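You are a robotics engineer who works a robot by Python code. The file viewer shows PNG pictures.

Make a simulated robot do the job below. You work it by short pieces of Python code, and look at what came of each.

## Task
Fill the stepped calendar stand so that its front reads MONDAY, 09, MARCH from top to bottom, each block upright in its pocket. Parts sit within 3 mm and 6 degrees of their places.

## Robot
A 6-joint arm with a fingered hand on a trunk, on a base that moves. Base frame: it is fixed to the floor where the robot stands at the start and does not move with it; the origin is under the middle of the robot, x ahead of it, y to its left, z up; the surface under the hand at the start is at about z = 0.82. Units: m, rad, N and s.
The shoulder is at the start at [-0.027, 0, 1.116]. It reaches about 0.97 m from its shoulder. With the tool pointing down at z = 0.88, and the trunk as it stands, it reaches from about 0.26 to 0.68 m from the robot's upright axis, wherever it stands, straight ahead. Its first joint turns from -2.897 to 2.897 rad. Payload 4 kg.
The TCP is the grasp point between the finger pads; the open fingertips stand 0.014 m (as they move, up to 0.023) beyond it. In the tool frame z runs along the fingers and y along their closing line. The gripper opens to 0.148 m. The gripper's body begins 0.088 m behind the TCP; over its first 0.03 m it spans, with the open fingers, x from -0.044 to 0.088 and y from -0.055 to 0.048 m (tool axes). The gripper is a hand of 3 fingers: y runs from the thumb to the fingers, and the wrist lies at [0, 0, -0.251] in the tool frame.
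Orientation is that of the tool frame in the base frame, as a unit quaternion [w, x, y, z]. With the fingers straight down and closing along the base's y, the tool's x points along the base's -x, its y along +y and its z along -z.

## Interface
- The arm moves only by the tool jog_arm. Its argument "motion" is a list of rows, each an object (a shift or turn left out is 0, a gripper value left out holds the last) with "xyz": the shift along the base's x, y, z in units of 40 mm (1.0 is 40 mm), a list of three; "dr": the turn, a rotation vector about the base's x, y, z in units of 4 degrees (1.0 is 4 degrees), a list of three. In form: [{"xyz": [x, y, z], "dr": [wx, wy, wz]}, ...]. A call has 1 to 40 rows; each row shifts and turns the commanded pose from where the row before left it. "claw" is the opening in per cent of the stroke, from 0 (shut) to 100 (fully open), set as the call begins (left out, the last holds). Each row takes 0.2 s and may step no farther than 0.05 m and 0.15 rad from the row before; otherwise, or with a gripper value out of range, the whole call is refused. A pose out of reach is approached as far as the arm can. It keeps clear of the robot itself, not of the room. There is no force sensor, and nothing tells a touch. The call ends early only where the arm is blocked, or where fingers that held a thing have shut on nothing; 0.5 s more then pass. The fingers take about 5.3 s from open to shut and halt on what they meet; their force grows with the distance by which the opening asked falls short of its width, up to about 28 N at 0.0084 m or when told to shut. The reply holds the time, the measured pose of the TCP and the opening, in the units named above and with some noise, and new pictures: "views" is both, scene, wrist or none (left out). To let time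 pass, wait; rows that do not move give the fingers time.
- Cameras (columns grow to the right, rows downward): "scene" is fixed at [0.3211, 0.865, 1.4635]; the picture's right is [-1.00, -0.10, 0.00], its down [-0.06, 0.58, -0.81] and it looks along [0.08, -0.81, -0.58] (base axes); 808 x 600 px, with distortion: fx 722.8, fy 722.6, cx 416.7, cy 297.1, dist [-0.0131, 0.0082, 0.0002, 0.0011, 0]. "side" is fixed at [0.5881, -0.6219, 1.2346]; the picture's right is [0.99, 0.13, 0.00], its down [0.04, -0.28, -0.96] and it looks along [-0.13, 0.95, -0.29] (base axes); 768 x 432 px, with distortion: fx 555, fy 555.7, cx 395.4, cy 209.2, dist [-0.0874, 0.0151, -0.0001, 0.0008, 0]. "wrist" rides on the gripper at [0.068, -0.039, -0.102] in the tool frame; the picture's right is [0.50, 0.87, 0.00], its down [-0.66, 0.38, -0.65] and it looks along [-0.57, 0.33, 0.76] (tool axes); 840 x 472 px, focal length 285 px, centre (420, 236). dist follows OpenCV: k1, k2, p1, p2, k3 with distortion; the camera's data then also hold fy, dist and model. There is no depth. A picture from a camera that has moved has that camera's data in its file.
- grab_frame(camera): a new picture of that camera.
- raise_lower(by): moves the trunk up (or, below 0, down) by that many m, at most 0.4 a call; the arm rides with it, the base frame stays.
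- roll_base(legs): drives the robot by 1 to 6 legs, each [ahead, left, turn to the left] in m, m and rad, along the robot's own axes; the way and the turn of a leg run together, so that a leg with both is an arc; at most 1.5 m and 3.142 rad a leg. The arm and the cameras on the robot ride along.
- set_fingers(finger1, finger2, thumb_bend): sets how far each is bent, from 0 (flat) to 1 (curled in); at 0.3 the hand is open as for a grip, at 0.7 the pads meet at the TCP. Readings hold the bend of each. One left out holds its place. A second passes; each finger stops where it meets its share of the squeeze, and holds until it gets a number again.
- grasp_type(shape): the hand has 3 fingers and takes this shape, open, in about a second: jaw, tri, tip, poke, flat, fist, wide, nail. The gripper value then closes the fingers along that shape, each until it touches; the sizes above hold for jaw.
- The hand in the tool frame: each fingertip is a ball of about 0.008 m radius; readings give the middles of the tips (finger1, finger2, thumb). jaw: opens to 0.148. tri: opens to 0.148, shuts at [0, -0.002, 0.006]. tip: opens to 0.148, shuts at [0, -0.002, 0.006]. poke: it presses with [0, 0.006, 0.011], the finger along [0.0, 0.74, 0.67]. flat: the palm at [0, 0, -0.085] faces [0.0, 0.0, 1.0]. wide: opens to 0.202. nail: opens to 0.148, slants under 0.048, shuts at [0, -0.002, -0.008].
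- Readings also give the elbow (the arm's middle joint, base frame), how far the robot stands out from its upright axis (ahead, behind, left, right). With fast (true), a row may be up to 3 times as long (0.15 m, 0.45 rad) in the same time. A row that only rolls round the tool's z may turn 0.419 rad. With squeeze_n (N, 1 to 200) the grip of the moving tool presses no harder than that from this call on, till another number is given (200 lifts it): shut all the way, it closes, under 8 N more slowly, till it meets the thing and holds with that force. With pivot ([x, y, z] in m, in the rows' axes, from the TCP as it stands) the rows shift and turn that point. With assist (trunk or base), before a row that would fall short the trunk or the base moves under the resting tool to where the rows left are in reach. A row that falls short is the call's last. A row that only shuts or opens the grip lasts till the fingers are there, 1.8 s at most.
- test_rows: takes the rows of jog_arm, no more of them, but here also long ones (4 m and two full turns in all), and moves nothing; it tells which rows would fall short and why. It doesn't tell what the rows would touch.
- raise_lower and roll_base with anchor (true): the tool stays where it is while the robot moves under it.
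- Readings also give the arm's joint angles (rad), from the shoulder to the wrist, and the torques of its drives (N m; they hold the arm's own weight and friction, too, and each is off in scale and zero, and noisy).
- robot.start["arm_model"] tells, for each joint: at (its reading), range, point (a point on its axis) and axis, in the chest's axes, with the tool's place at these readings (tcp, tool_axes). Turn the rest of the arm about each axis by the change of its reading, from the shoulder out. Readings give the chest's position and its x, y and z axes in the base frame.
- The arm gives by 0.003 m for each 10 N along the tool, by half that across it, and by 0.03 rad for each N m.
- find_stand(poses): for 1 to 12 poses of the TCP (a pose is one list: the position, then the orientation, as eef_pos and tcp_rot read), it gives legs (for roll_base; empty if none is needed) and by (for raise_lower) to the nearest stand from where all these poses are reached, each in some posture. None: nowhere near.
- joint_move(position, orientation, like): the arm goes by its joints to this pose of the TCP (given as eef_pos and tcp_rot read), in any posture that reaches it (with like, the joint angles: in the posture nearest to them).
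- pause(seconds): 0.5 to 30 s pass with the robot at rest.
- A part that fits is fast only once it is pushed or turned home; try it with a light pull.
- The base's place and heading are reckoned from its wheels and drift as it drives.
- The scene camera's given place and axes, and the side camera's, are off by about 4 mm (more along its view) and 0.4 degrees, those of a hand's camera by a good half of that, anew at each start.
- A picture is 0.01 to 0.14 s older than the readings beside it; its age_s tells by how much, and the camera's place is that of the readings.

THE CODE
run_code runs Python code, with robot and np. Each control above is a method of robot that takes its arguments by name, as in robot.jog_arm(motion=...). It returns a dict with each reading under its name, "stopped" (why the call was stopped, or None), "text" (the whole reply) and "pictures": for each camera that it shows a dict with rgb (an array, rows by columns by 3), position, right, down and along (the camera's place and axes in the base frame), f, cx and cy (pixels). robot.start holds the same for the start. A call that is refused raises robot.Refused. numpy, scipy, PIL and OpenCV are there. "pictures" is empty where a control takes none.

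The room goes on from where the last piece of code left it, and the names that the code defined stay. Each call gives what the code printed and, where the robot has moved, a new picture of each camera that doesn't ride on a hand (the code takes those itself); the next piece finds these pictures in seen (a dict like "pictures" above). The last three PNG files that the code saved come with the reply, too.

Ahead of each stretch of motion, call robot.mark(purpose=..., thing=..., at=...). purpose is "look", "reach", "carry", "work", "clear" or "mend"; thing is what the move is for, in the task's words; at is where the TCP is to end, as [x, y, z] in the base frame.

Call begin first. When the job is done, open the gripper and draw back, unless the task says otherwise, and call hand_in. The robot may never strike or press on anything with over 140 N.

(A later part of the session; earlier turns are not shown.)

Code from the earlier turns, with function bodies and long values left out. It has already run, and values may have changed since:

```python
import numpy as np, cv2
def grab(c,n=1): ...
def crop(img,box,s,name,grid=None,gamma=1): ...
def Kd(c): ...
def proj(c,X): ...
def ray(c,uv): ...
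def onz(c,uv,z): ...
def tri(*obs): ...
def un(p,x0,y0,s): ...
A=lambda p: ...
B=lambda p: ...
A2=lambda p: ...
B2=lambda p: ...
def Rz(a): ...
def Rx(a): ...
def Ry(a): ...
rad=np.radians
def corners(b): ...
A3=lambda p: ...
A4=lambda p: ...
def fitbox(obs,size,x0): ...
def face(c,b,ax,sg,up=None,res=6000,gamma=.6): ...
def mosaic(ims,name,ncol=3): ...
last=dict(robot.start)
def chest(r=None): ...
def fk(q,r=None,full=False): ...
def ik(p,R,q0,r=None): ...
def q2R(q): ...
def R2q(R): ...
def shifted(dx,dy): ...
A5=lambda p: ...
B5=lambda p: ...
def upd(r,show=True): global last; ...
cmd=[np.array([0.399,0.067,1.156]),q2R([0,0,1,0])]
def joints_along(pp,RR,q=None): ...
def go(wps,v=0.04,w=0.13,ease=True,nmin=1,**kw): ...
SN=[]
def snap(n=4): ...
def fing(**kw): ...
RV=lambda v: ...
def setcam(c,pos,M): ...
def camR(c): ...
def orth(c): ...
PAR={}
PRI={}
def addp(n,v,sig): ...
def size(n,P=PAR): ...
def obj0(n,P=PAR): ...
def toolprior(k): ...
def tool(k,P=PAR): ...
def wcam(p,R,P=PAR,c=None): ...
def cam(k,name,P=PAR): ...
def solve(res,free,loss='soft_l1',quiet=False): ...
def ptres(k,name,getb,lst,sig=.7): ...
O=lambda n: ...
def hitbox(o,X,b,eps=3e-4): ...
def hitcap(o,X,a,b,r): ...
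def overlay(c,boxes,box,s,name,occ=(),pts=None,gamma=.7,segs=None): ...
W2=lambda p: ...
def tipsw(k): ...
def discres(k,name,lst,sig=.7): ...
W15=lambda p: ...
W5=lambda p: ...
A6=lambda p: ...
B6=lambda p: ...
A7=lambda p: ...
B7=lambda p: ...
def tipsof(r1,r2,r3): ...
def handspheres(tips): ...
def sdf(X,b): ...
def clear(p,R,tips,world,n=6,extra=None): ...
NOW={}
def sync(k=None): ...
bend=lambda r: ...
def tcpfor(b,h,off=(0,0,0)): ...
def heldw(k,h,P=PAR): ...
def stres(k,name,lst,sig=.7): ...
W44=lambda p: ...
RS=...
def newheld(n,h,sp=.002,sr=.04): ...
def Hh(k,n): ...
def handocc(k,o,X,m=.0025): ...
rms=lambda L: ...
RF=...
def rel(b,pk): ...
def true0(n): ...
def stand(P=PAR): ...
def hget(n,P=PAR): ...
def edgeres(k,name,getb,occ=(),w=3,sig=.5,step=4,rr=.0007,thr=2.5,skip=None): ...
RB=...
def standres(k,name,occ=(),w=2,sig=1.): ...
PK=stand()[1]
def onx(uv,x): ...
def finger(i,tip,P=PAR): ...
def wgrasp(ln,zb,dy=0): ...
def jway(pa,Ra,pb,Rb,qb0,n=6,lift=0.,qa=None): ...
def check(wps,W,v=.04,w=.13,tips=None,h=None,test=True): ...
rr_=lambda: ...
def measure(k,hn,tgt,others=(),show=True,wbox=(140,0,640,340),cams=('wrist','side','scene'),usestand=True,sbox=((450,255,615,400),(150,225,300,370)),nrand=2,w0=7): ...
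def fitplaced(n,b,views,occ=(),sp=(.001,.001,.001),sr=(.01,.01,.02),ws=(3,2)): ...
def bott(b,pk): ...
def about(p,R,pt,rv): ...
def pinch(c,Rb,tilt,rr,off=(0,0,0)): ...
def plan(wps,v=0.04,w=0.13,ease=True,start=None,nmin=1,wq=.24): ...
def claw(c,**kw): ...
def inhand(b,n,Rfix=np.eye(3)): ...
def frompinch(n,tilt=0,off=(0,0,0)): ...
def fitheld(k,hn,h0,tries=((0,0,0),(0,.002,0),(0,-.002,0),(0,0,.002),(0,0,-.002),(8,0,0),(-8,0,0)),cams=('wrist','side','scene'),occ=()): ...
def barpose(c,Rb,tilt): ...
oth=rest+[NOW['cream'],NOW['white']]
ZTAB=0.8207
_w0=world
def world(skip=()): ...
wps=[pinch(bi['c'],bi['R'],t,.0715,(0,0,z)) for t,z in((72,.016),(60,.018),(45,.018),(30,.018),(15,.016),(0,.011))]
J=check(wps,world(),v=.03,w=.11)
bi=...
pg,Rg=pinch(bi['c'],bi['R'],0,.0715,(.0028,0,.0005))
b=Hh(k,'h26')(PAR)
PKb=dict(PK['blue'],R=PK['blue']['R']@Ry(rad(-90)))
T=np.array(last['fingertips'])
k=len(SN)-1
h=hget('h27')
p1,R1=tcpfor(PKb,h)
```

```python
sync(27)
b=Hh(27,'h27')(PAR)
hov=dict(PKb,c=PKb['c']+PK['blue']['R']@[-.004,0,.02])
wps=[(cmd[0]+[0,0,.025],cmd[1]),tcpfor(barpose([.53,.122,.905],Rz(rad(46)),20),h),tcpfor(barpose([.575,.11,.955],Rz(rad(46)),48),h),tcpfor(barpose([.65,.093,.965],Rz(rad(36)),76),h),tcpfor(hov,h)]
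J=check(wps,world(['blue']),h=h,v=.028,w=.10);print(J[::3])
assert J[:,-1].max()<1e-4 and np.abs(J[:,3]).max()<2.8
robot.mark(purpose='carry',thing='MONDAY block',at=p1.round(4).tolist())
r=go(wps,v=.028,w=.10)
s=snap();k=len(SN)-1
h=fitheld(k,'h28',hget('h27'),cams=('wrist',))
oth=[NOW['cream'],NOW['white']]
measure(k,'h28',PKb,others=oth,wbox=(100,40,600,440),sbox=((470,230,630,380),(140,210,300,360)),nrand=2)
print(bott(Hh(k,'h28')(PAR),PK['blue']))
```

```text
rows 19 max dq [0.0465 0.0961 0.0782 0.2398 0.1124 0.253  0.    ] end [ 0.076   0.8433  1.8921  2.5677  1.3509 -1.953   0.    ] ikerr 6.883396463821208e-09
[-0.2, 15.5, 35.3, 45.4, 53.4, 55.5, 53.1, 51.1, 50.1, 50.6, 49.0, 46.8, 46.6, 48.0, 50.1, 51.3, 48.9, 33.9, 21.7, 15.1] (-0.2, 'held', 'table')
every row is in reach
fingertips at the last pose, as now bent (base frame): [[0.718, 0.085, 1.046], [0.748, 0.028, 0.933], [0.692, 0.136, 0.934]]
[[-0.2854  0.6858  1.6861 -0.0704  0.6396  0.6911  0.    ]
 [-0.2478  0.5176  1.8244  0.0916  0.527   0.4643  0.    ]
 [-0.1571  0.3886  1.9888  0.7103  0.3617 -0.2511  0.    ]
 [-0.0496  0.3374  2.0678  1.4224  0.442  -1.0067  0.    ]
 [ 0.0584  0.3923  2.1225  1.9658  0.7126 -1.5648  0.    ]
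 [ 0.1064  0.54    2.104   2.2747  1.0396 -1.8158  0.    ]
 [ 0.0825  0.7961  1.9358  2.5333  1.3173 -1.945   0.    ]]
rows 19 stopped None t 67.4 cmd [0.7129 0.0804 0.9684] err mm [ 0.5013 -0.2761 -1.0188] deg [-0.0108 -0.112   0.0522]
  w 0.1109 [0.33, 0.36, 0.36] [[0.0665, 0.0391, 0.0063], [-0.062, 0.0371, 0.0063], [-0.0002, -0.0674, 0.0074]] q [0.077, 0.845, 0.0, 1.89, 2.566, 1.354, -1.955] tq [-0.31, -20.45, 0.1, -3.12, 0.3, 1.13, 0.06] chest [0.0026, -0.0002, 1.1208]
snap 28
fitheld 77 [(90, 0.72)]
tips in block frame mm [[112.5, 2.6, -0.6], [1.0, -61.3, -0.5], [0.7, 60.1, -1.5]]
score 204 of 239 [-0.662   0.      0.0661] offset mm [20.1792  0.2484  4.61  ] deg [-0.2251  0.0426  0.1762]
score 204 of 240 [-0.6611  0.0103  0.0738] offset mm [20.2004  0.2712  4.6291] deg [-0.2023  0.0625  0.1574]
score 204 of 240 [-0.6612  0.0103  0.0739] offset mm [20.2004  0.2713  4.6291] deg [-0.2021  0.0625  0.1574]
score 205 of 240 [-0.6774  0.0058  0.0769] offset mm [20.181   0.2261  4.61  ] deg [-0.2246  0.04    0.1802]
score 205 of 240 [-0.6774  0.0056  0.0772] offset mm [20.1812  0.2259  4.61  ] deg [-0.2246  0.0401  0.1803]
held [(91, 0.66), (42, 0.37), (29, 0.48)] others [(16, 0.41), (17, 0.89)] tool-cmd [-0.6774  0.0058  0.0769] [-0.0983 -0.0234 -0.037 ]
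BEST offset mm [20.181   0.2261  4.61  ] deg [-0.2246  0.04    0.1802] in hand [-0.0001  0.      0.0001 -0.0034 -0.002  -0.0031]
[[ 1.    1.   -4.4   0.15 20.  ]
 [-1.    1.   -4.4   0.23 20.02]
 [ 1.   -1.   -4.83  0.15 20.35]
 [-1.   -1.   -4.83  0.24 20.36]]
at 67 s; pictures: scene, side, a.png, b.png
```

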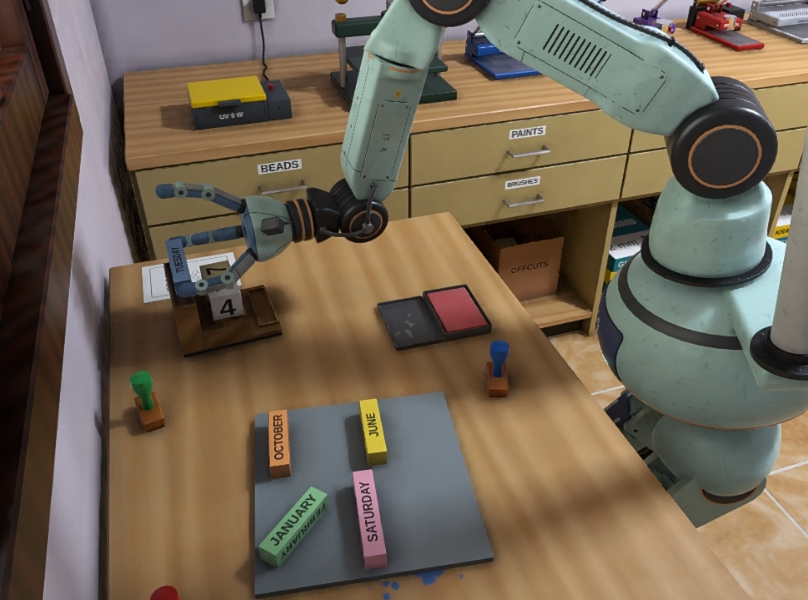

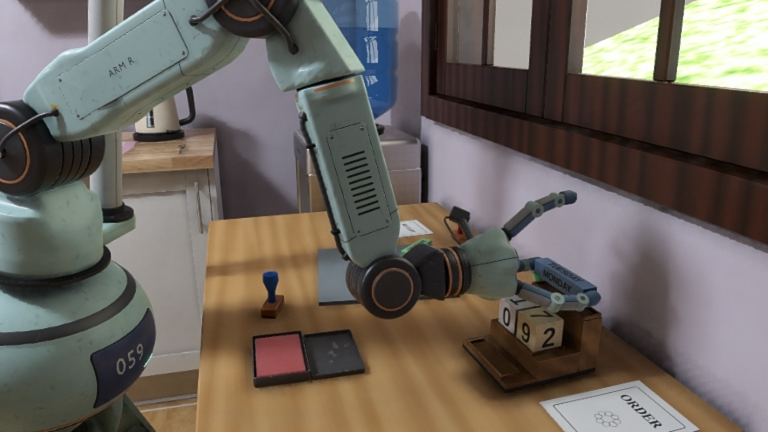

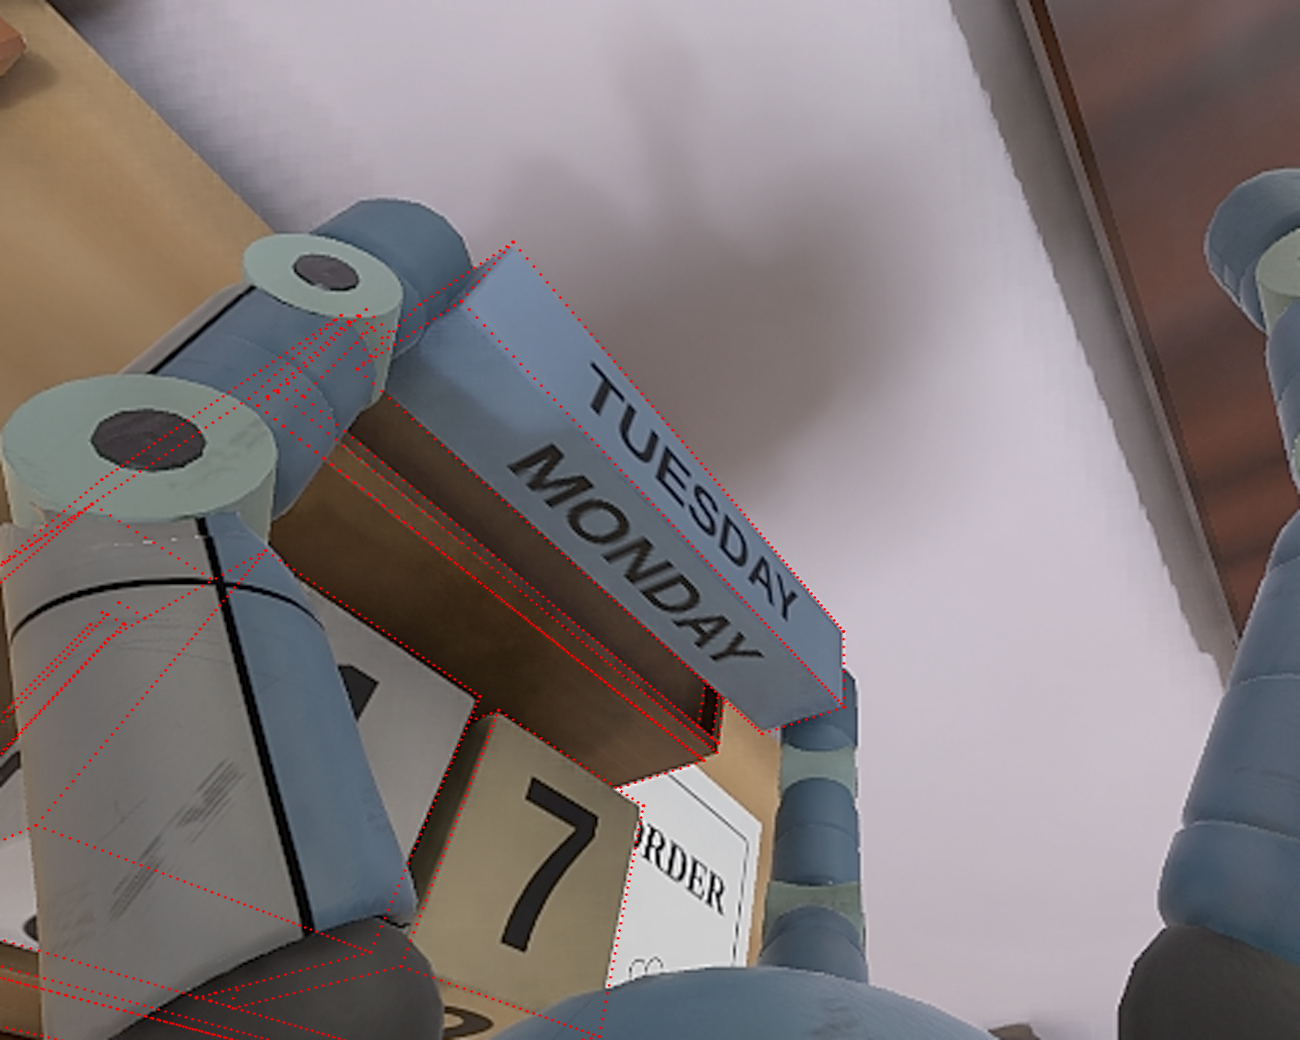

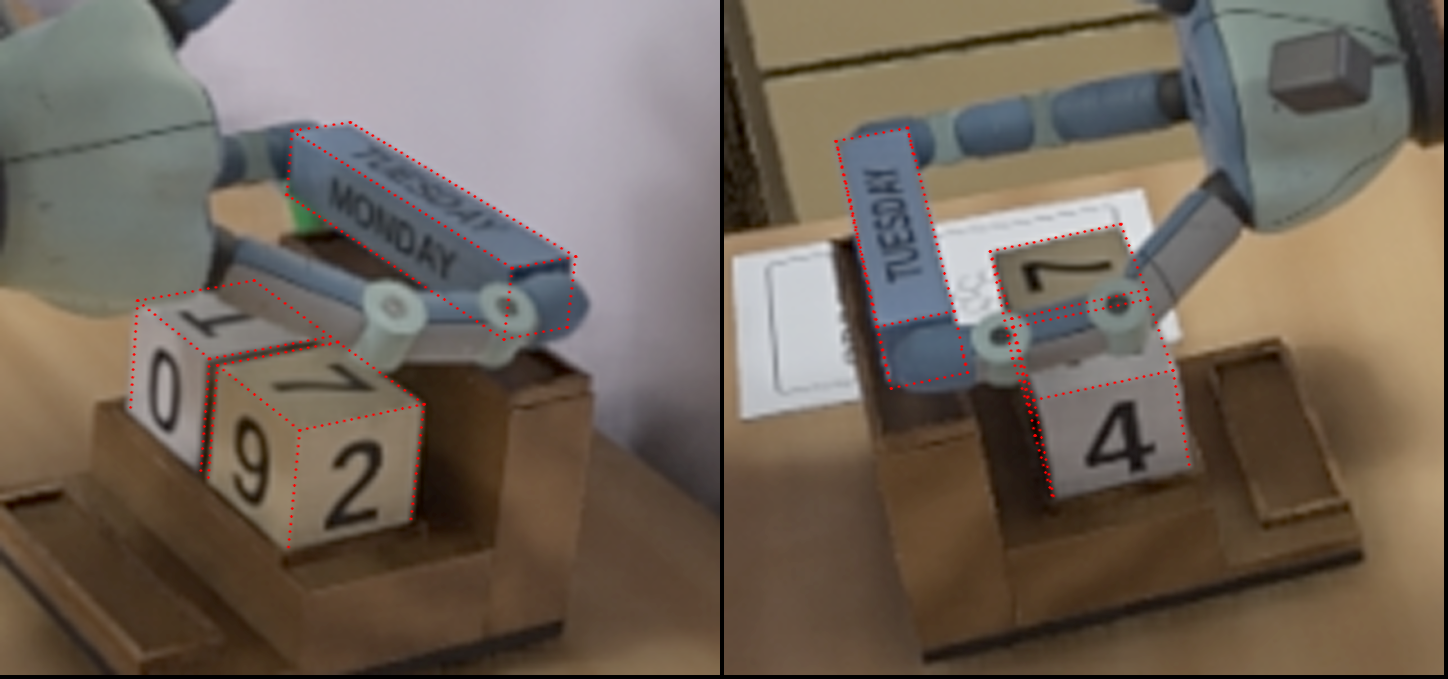

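```python
_sc={}
def standc(P):
    key=(P['st'].tobytes(),P['ss'].tobytes(),P['dim'].tobytes())
    if key not in _sc:
        if len(_sc)>50:_sc.clear()
        _sc[key]=stand(P)[0]
    return _sc[key]
def standres(k,name,occ=(),w=2,sig=1.):
    Bx=stand()[0]; out=[]
    for n in Bx:
        oc=[dict(b,eps=.0003) for m,b in Bx.items() if m!=n]+list(occ)
        if n[0]=='s': sk=lambda sg,both:not(sg[2]==1 and sg[1]!=0 or sg[2]==0 and sg[0]==-1)
        elif n[-1] in 'FB': sk=lambda sg,both:both or sg[2]!=1 or sg[1]!=0
        else: sk=lambda sg,both:sg[2]!=1 or sg[0]!=0
        g=edgeres(k,name,(lambda P,n=n:standc(P)[n]),occ=oc,w=w,sig=sig,step=8,rr=.0001 if n[0]!='s' else .0006,thr=2,skip=sk); g.n=n
        if len(g.U): out.append(g)
    return out
ks=[5,6,7,12,13,14,18,28]; PARB=dict(PAR)
import time;t0=time.time()
for it in range(2):
    RE=[];RHH=[]
    for k in ks:
        hn='h%d'%k; oc=[Hh(k,hn)(PAR)]+([NOW['cream']] if k>8 else [])+([NOW['white']] if k>20 else [])
        RE+=standres(k,'wrist',occ=[dict(b,eps=-.002) for b in oc],w=2.5)
        RHH+=[edgeres(k,c,Hh(k,hn),occ=[dict(b,eps=-.001) for b in list(stand()[0].values())+oc[1:]],sig=.7,w=2) for c in('wrist','side','scene')]
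        PRI[hn]=(PRI[hn][0],np.array([.001]*3+[.03]*3))
    solve(RE+RHH+RS+RF+[g for g in RB[:14] if len(g.U)],['scene','side','st','ss']+['t%d'%k for k in ks]+['h%d'%k for k in ks],loss='cauchy',quiet=True)
    print(time.time()-t0)
    if time.time()-t0>40: break
for n in('scene','side','st','ss'): print(n,PARB[n]*1e3,PAR[n]*1e3)
PK0=PK; PK=stand()[1]; PKb=dict(PK['blue'],R=PK['blue']['R']@Ry(rad(-90)))
print(bott(Hh(28,'h28')(PAR),PK['blue'])); print(bott(Hh(14,'h14')(PAR),PK['white'])); print(bott(Hh(18,'h18')(PAR),PK['white'])); print(bott(Hh(7,'h7')(PAR),PK['cream']))
```

```text
8.764792680740356
15.061764001846313
scene [ 3.7167 -3.3291 -4.5541 -2.5483  0.0402  2.7568] [ 4.2794 -3.7349 -4.1262 -1.912   0.7799  2.8222]
side [-0.1866  1.4346 -0.3454 -1.2571  3.153   2.4564] [ 0.4529  1.7675 -1.215  -1.573   3.7593  2.739 ]
st [615.3226  26.8015 823.4629 481.9586] [615.735   26.6043 823.28   483.2915]
ss [ 10.4467  34.8996  78.6009   4.9463  43.6771 107.0796   2.5965   0.6664   2.9115  59.5412] [ 10.4414  35.1805  78.5659   4.7523  43.4214 107.183    2.6457   0.833    2.9447  59.9033]
[[-1.    1.   -4.89  0.58 19.93]
 [ 1.    1.   -4.89  0.49 19.94]
 [-1.   -1.   -5.34  0.58 20.45]
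 [ 1.   -1.   -5.34  0.49 20.46]]
[[-1.   -1.    0.1  -0.49  4.25]
 [-1.    1.    0.29 -0.49  4.38]
 [ 1.   -1.    0.09 -0.69  4.95]
 [ 1.    1.    0.29 -0.69  5.08]]
[[-1.   -1.   -0.91  0.16  0.51]
 [ 1.   -1.   -0.91  0.07  0.58]
 [-1.    1.   -0.82  0.16  0.58]
 [ 1.    1.   -0.82  0.07  0.65]]
[[-1.    1.    0.21  0.45  0.64]
 [ 1.    1.    0.21  0.39  0.91]
 [-1.   -1.    0.15  0.45  1.16]
 [ 1.   -1.    0.15  0.39  1.44]]
at 67 s; pictures: none, as the robot has not moved
```

```python
sync(28); h=hget('h28'); Rs=PK['blue']['R']
at=lambda x,y,z:tcpfor(dict(PKb,c=PKb['c']+Rs@[x,y,z]),h)
r=go([at(-.0002,.0001,.0075)],v=.005)
s=snap();k=len(SN)-1
NOW['white']=fitplaced('white',PK['white'],[(20,'side'),(20,'scene'),(25,'side'),(24,'scene')],occ=[NOW['cream']])
NOW['cream']=fitplaced('cream',PK['cream'],[(9,'side'),(10,'side'),(20,'scene'),(24,'scene')],occ=[NOW['white']])
oth=[NOW['cream'],NOW['white']]
newheld('h29',hget('h28'),.0004,.01)
measure(k,'h29',PKb,others=oth,wbox=(180,100,500,380),sbox=((470,230,630,380),(140,210,300,360)),nrand=2)
print(bott(Hh(k,'h29')(PAR),PK['blue']))
```

```text
rows 3 stopped None t 68.3 cmd [0.7167 0.0823 0.9556] err mm [ 1.3529 -0.5577  0.3692] deg [-0.0745 -0.1509 -0.3369]
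  w 0.1109 [0.33, 0.36, 0.36] [[0.0665, 0.0391, 0.0063], [-0.062, 0.0371, 0.0063], [-0.0002, -0.0674, 0.0074]] q [0.072, 0.881, 0.0, 1.857, 2.571, 1.354, -1.957] tq [-0.18, -21.55, 0.19, -2.85, 0.3, 1.15, 0.07] chest [0.0027, -0.0002, 1.1208]
snap 29
white [(35, 0.58), (39, 0.68), (35, 0.77), (40, 0.63)] offset mm [-0.9584  0.1589 -0.1086] deg [-0.1227  0.071  -0.2311]
cream [(41, 0.42), (41, 0.26), (25, 0.47), (25, 0.54)] offset mm [ 0.0931 -0.003  -0.0882] deg [0.0894 0.3058 0.9412]
score 213 of 236 [0.846  0.3235 0.889 ] offset mm [ 8.3765 -0.0684 -0.5594] deg [-0.1513 -0.0648  0.067 ]
score 213 of 236 [0.8474 0.3226 0.8887] offset mm [ 8.3765 -0.0696 -0.5599] deg [-0.151  -0.0647  0.0671]
score 214 of 238 [0.843  0.3314 0.896 ] offset mm [ 8.3701 -0.0677 -0.5739] deg [-0.1245 -0.099   0.0704]
score 214 of 239 [0.8482 0.3254 0.8899] offset mm [ 8.3727 -0.0686 -0.5725] deg [-0.1445 -0.0673  0.0661]
score 213 of 239 [0.8658 0.3202 0.8683] offset mm [ 8.3466 -0.0937 -0.6053] deg [-0.191  -0.0804  0.0893]
held [(89, 0.58), (44, 0.32), (22, 0.77)] others [(16, 0.6), (24, 0.25)] tool-cmd [0.8482 0.3254 0.8899] [-0.1471  0.0773 -0.0812]
BEST offset mm [ 8.3727 -0.0686 -0.5725] deg [-0.1445 -0.0673  0.0661] in hand [-0.     -0.     -0.     -0.0028  0.0025  0.0005]
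[[-1.    1.    0.72 -0.05  8.3 ]
 [ 1.    1.    0.72 -0.11  8.32]
 [-1.   -1.    0.45 -0.05  8.42]
 [ 1.   -1.    0.45 -0.11  8.45]]
at 68 s; pictures: scene, side, a.png, b.png
```

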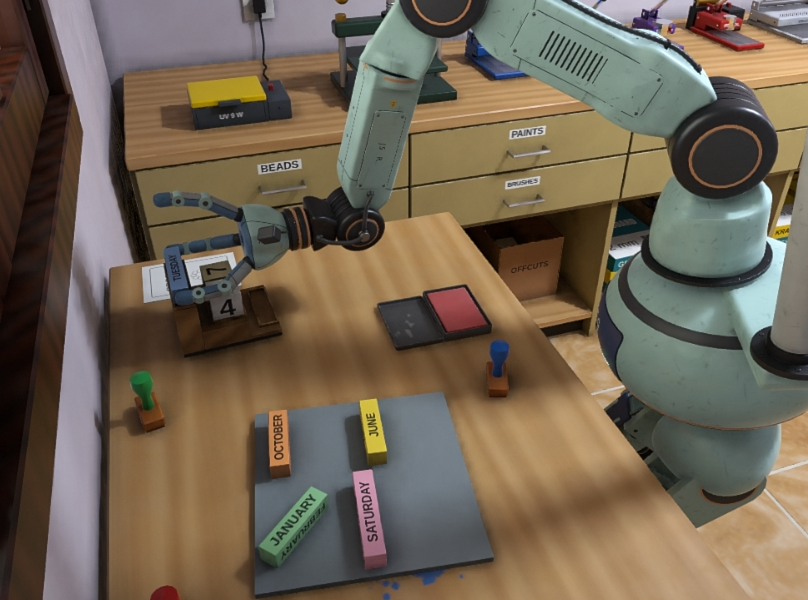

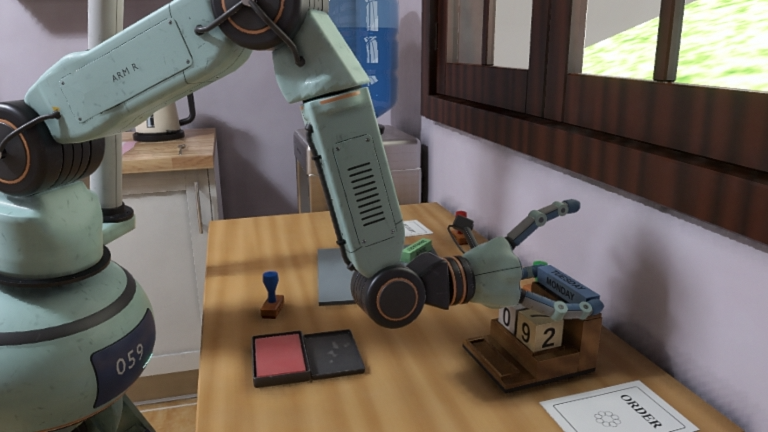

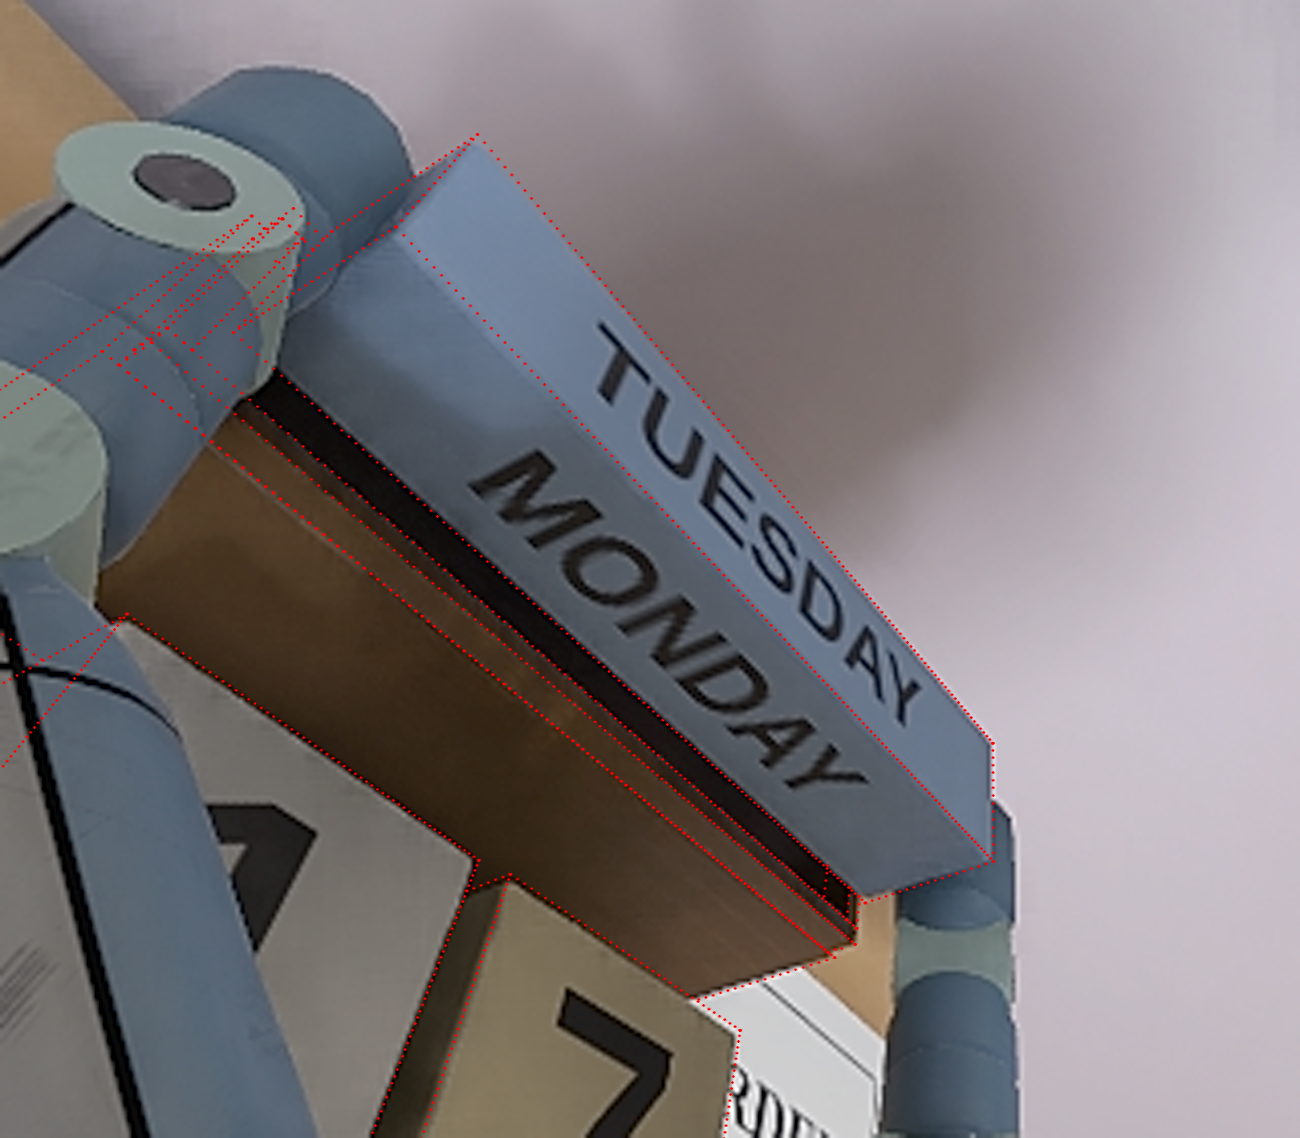

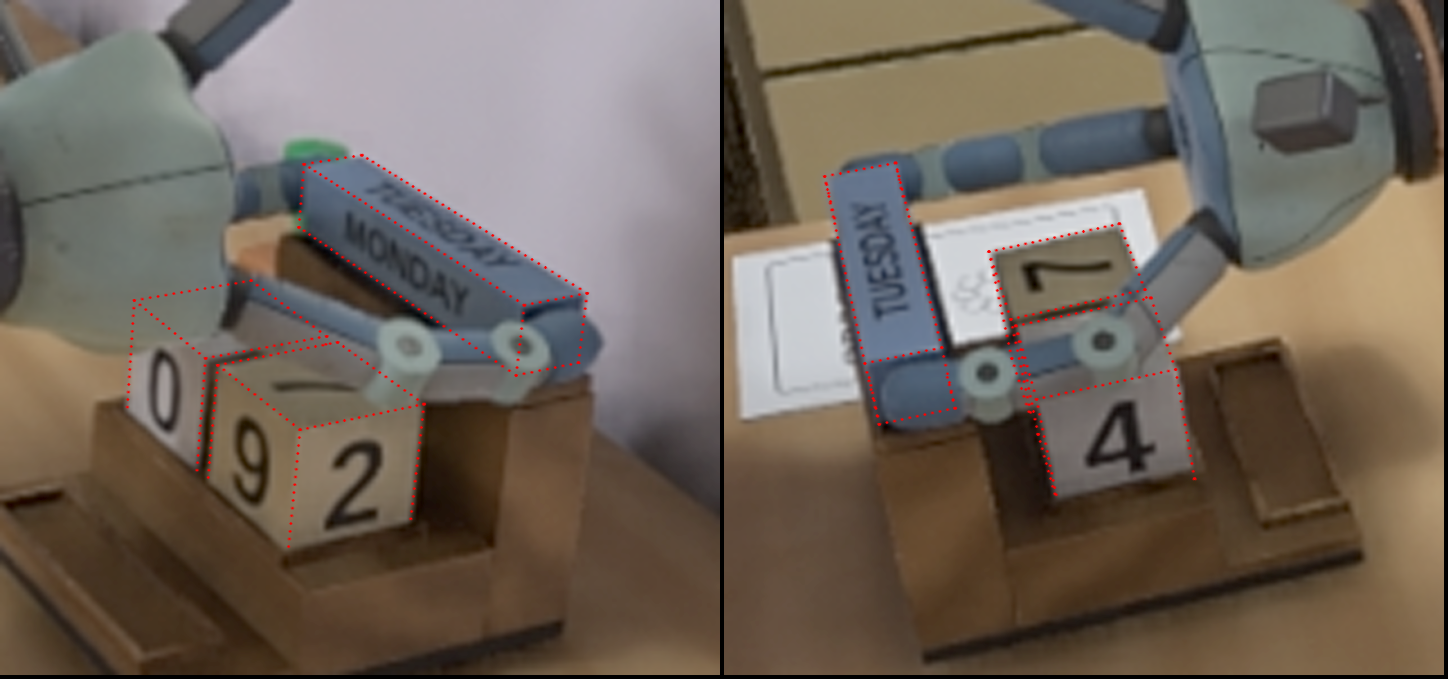

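```python
sync(29); h=hget('h29')
r=go([at(-.0002,0,.0068),at(-.0002,0,.0026)],v=.002,ease=False)
s=snap();k=len(SN)-1
newheld('h30',hget('h29'),.0008,.03)
measure(k,'h30',PKb,others=oth,wbox=(180,100,500,380),sbox=((470,230,630,380),(140,210,300,360)),nrand=2)
print(bott(Hh(k,'h30')(PAR),PK['blue']))
print(clear(*tool(k),last['fingertips'],world(['blue']),8))
```

```text
rows 3 stopped None t 69.3 cmd [0.7169 0.0823 0.9508] err mm [ 0.2629  0.7478 -1.1575] deg [ 0.0451 -0.3188 -0.4   ]
  w 0.1106 [0.33, 0.36, 0.36] [[0.0665, 0.0391, 0.0063], [-0.062, 0.0371, 0.0063], [-0.0001, -0.0672, 0.0066]] q [0.072, 0.892, 0.0, 1.855, 2.573, 1.365, -1.963] tq [-0.17, -19.91, 0.07, -2.63, 0.2, 0.79, 0.11] chest [0.0024, -0.0002, 1.1208]
snap 30
score 126 of 173 [-0.6861  0.4271 -0.0315] offset mm [ 3.3624 -0.2313 -0.703 ] deg [-2.9092  2.6025  1.2024]
score 135 of 200 [-1.2468  0.5549  0.3317] offset mm [5.2918 0.5908 2.2652] deg [-1.2545  3.3963  0.507 ]
score 128 of 175 [-0.6895  0.4571 -0.0341] offset mm [ 3.3668 -0.1966 -0.6951] deg [-2.8311  2.6093  1.1829]
score 167 of 208 [-0.7084  0.4126 -0.1203] offset mm [3.0834 0.2239 0.3696] deg [ -0.5445 -10.443   -0.0231]
score 133 of 176 [-0.5774  0.6088 -0.1403] offset mm [ 3.0726 -0.1597 -1.0869] deg [-2.7867  2.6204  1.2395]
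held [(65, 0.62), (35, 0.47), (31, 1.56)] others [(17, 0.59), (26, 0.3)] tool-cmd [-0.7084  0.4126 -0.1203] [ 0.0288 -0.1925 -0.1952]
BEST offset mm [3.0834 0.2239 0.3696] deg [ -0.5445 -10.443   -0.0231] in hand [ 0.0003  0.0007  0.0002 -0.0964  0.151   0.0009]
[[-1.   -1.    1.26  0.32  1.23]
 [-1.    1.    2.29  0.32  1.37]
 [ 1.   -1.    0.9   0.12  5.16]
 [ 1.    1.    1.93  0.11  5.3 ]]
[(-0.3, 'f2dist', 'topR'), (-0.2, 'f2dist', 'topF'), (0.8, 'f2tip', 'topR'), (1.2, 'thdist', 'topL'), (1.3, 'thdist', 'topF'), (2.1, 'thtip', 'topL'), (4.0, 'f2dist', 's3'), (5.4, 'f2tip', 's3')]
at 69 s; pictures: scene, side, a.png, b.png
```

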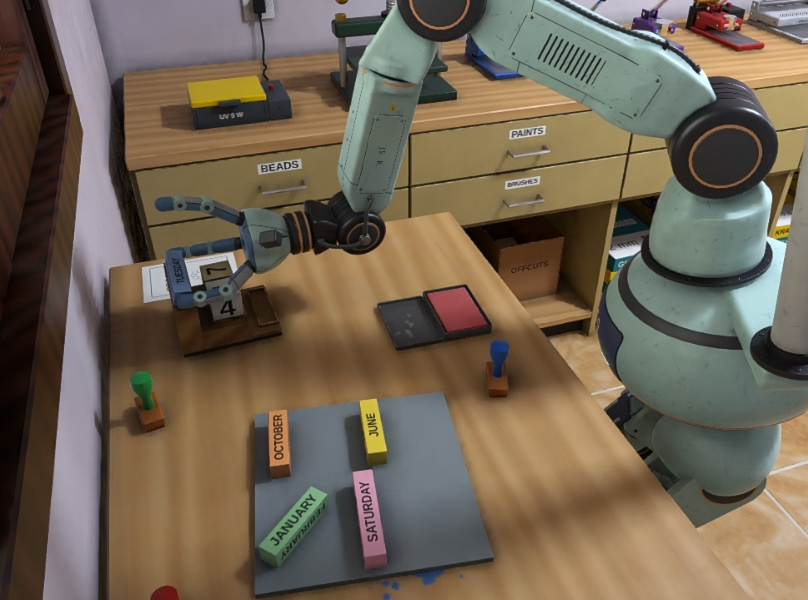

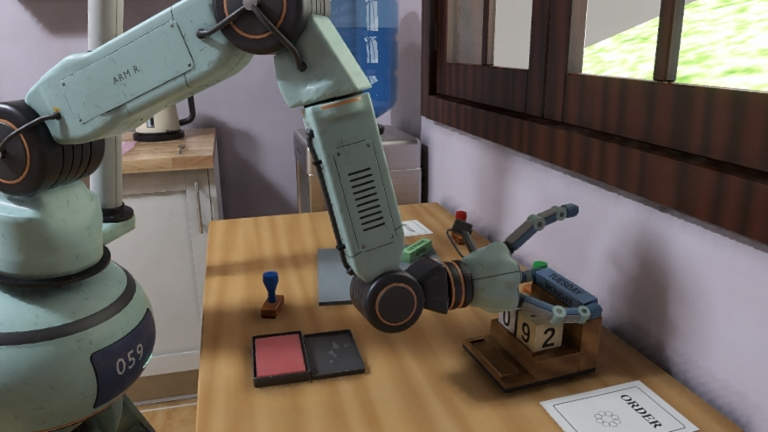

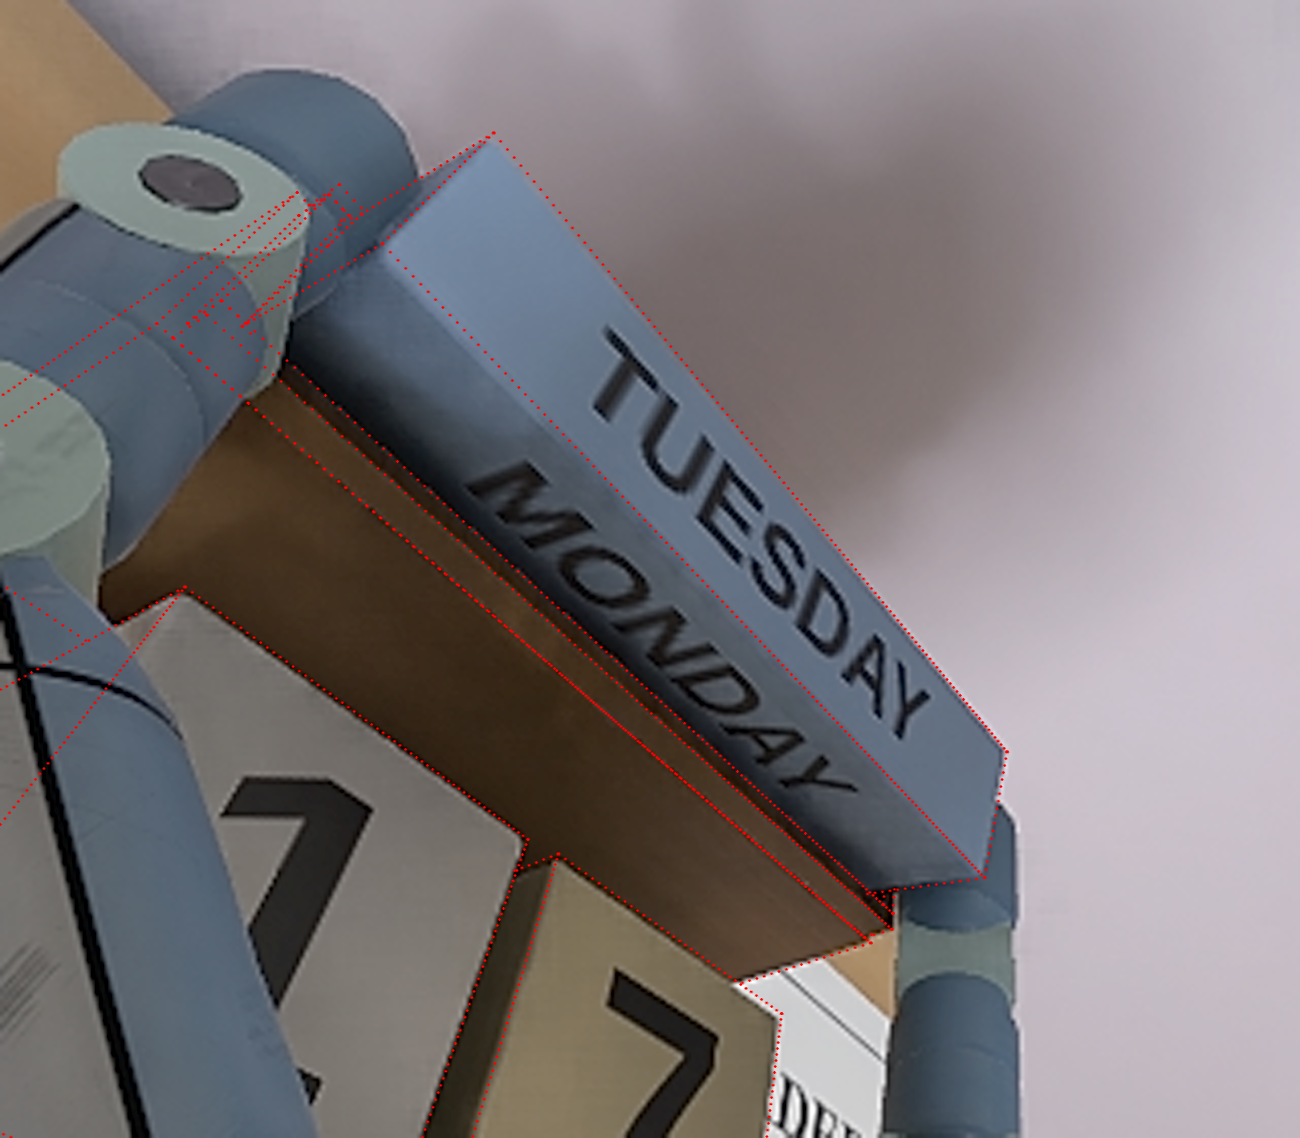

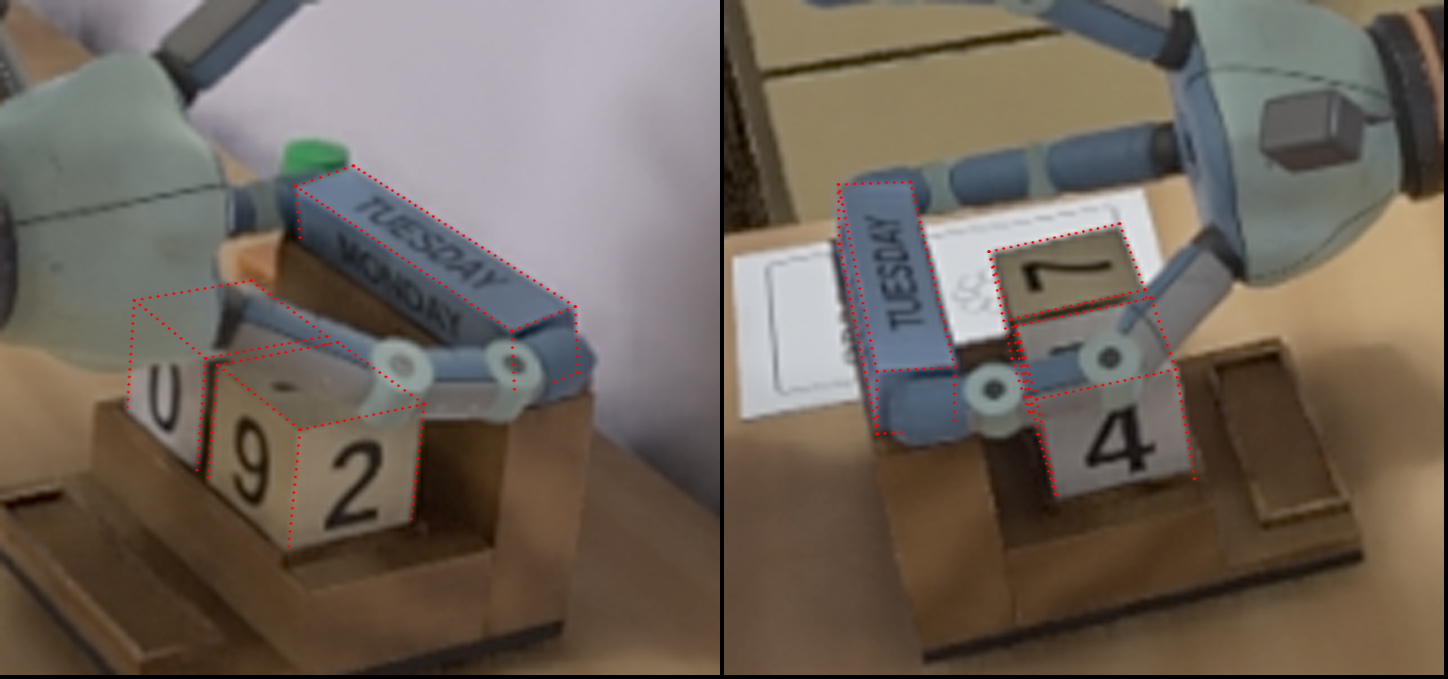

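```python
newheld('h30',hget('h30'),.0008,.05)
measure(30,'h30',PKb,others=oth,show=False,nrand=3)
print(bott(Hh(30,'h30')(PAR),PK['blue']))
h=hget('h30'); print(((np.array(last['fingertips'])-h['c'])@h['R']*1e3).round(1))
SB=list(stand()[0].values())
overlay(cam(30,'wrist'),[Hh(30,'h30')(PAR)]+SB,(350,260,450,360),9,'a.png',gamma=.5)
mosaic([overlay(cam(0,'scene'),SB,(158,252,204,318),14,None,gamma=.6),overlay(cam(0,'side'),SB,(525,272,610,330),11,None,gamma=.6)],'b.png',2)
```

```text
score 165 of 210 [-0.7653  0.3325 -0.0713] offset mm [ 2.8945  0.0583 -0.1233] deg [ -0.9221 -11.1978   0.2103]
score 164 of 213 [-0.753   0.3378 -0.0838] offset mm [ 2.8619  0.0568 -0.1933] deg [ -0.8796 -11.2726   0.2027]
score 168 of 209 [-0.7326  0.391  -0.0933] offset mm [3.0031 0.1592 0.1223] deg [ -0.7034 -10.9044   0.0741]
score 170 of 215 [-0.7684  0.3931 -0.0693] offset mm [2.9608 0.1365 0.0098] deg [ -0.8258 -11.029    0.1636]
score 170 of 214 [-0.7573  0.3683 -0.0779] offset mm [2.9502 0.112  0.0043] deg [ -0.8656 -10.9709   0.1634]
score 171 of 215 [-0.7509  0.3856 -0.0816] offset mm [2.9614 0.1313 0.0237] deg [ -0.8055 -11.0023   0.1431]
held [(64, 0.65), (35, 0.51), (32, 1.66)] others [(17, 0.59), (26, 0.3)] tool-cmd [-0.7509  0.3856 -0.0816] [ 0.049  -0.2208 -0.1973]
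BEST offset mm [2.9614 0.1313 0.0237] deg [ -0.8055 -11.0023   0.1431] in hand [-0.0002 -0.      0.0004 -0.0088  0.0054 -0.0026]
[[-1.    1.    3.02  0.23  1.03]
 [-1.   -1.    1.47  0.24  1.15]
 [ 1.    1.    2.62 -0.06  5.17]
 [ 1.   -1.    1.07 -0.05  5.29]]
[[110.2   2.9 -21.2]
 [  0.4 -60.7  -0.9]
 [  0.9  60.6   0.7]]
at 69 s; pictures: a.png, b.png
```

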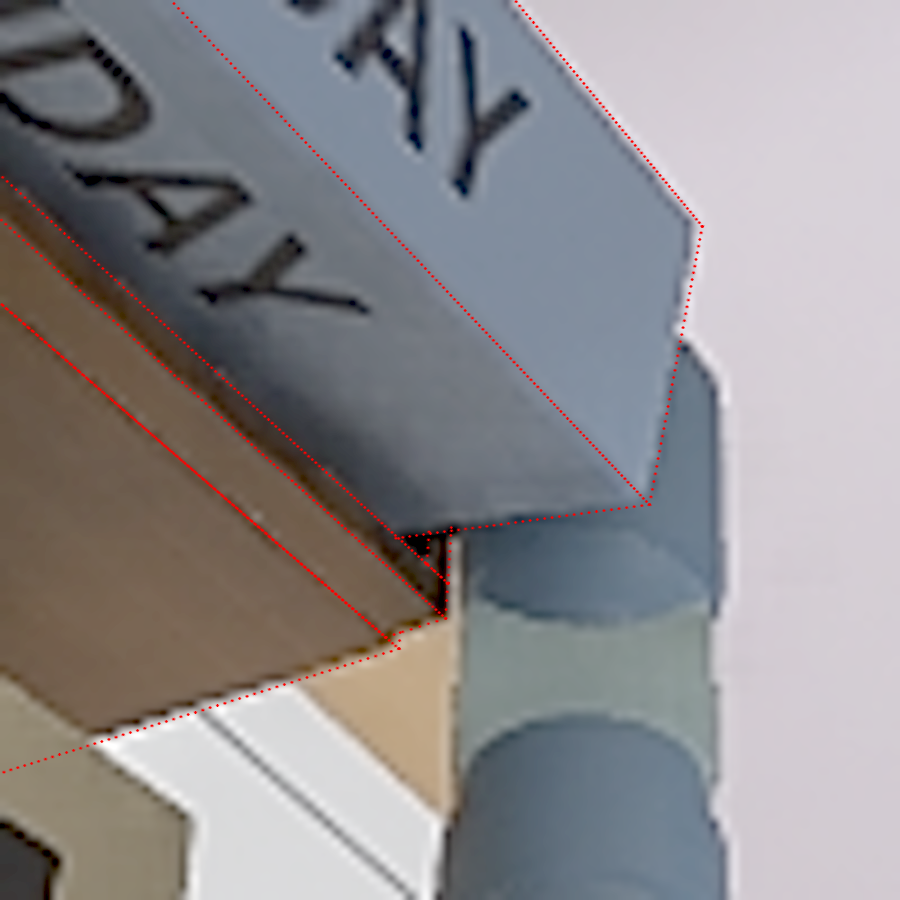

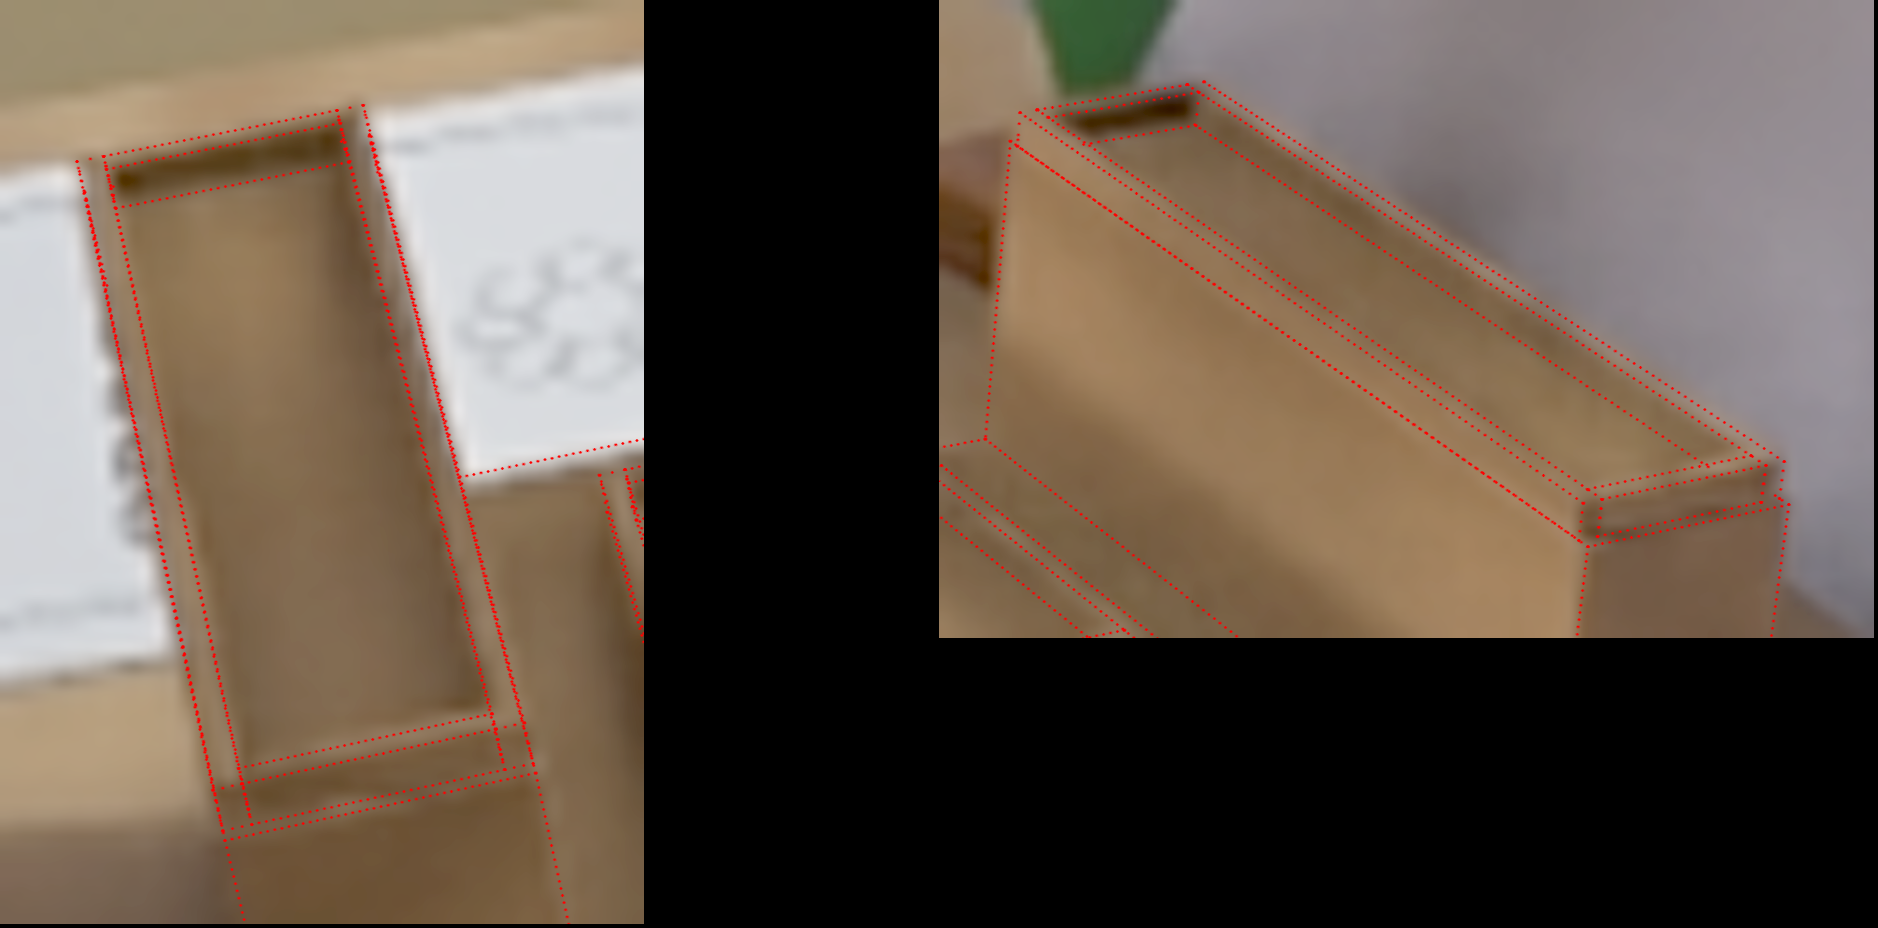

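```python
sync(30); h=hget('h30')
def atb(x,y,z,t,h,pk,Rb): # x,y,z: offset of the middle of the bottom face
    Q=Rs@Ry(rad(t))@Rs.T; return tcpfor(dict(c=pk['c']+Rs@[x,y,z-.01085]+Q@[0,0,.01085],R=Q@Rb),h)
robot.mark(purpose='mend',thing='MONDAY block',at=atb(-.0004,0,.002,-2,h,PK['blue'],PKb['R'])[0].round(4).tolist())
wps=[(cmd[0]+[0,0,.0015],cmd[1]),atb(-.0004,0,.0055,-4,h,PK['blue'],PKb['R'])]
r=go(wps,v=.0015,w=.035,ease=False)
s=snap();k=len(SN)-1
h=fitheld(k,'h31',hget('h30'),cams=('wrist',),tries=((0,0,0),(4,0,0),(-4,0,0),(8,0,0)))
measure(k,'h31',PKb,others=oth,wbox=(180,100,500,380),sbox=((470,230,630,380),(140,210,300,360)),nrand=3)
print(bott(Hh(k,'h31')(PAR),PK['blue']))
```

```text
rows 5 stopped None t 70.7 cmd [0.7191 0.0839 0.9537] err mm [ 2.0038 -1.3674 -0.2255] deg [0.4332 0.0106 0.0116]
  w 0.1105 [0.33, 0.36, 0.36] [[0.0665, 0.0391, 0.0063], [-0.0621, 0.0369, 0.0057], [-0.0001, -0.0672, 0.0066]] q [0.075, 0.819, 0.0, 1.868, 2.522, 1.199, -1.906] tq [0.29, -20.9, 0.16, -2.94, 0.31, 0.96, 0.1] chest [0.0025, -0.0002, 1.1208]
snap 31
fitheld 59 [(66, 0.43)]
tips in block frame mm [[110.8, 2.9, -17.8], [0.3, -60.5, -0.0], [1.0, 60.7, 0.4]]
score 165 of 209 [ 0.6159 -0.5677 -0.4104] offset mm [ 5.111  -0.5892  0.7363] deg [ 0.1929 -2.7905 -0.3808]
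score 165 of 209 [ 0.6158 -0.5679 -0.4102] offset mm [ 5.111  -0.5893  0.7363] deg [ 0.193  -2.791  -0.3807]
score 165 of 209 [ 0.616  -0.5682 -0.4111] offset mm [ 5.1102 -0.5891  0.7357] deg [ 0.1898 -2.7855 -0.3815]
score 165 of 209 [ 0.6157 -0.568  -0.4104] offset mm [ 5.1109 -0.5888  0.7362] deg [ 0.19   -2.7859 -0.3811]
score 165 of 209 [ 0.6091 -0.5668 -0.4058] offset mm [ 5.1094 -0.5851  0.7333] deg [ 0.1962 -2.7929 -0.3852]
score 165 of 209 [ 0.6154 -0.5691 -0.4101] offset mm [ 5.1109 -0.5895  0.7361] deg [ 0.1897 -2.7914 -0.3813]
held [(66, 0.42), (35, 0.34), (43, 1.27)] others [(19, 0.48), (22, 0.32)] tool-cmd [ 0.6154 -0.5691 -0.4101] [ 0.6697 -0.2417  0.0082]
BEST offset mm [ 5.1109 -0.5895  0.7361] deg [ 0.1897 -2.7914 -0.3813] in hand [ 0.0001  0.     -0.0002 -0.0013  0.0002 -0.0005]
[[-1.   -1.   -0.01 -0.55  4.24]
 [-1.    1.   -0.39 -0.55  4.96]
 [ 1.   -1.   -0.03 -0.48  5.29]
 [ 1.    1.   -0.41 -0.48  6.01]]
at 71 s; pictures: scene, side, a.png, b.png
```

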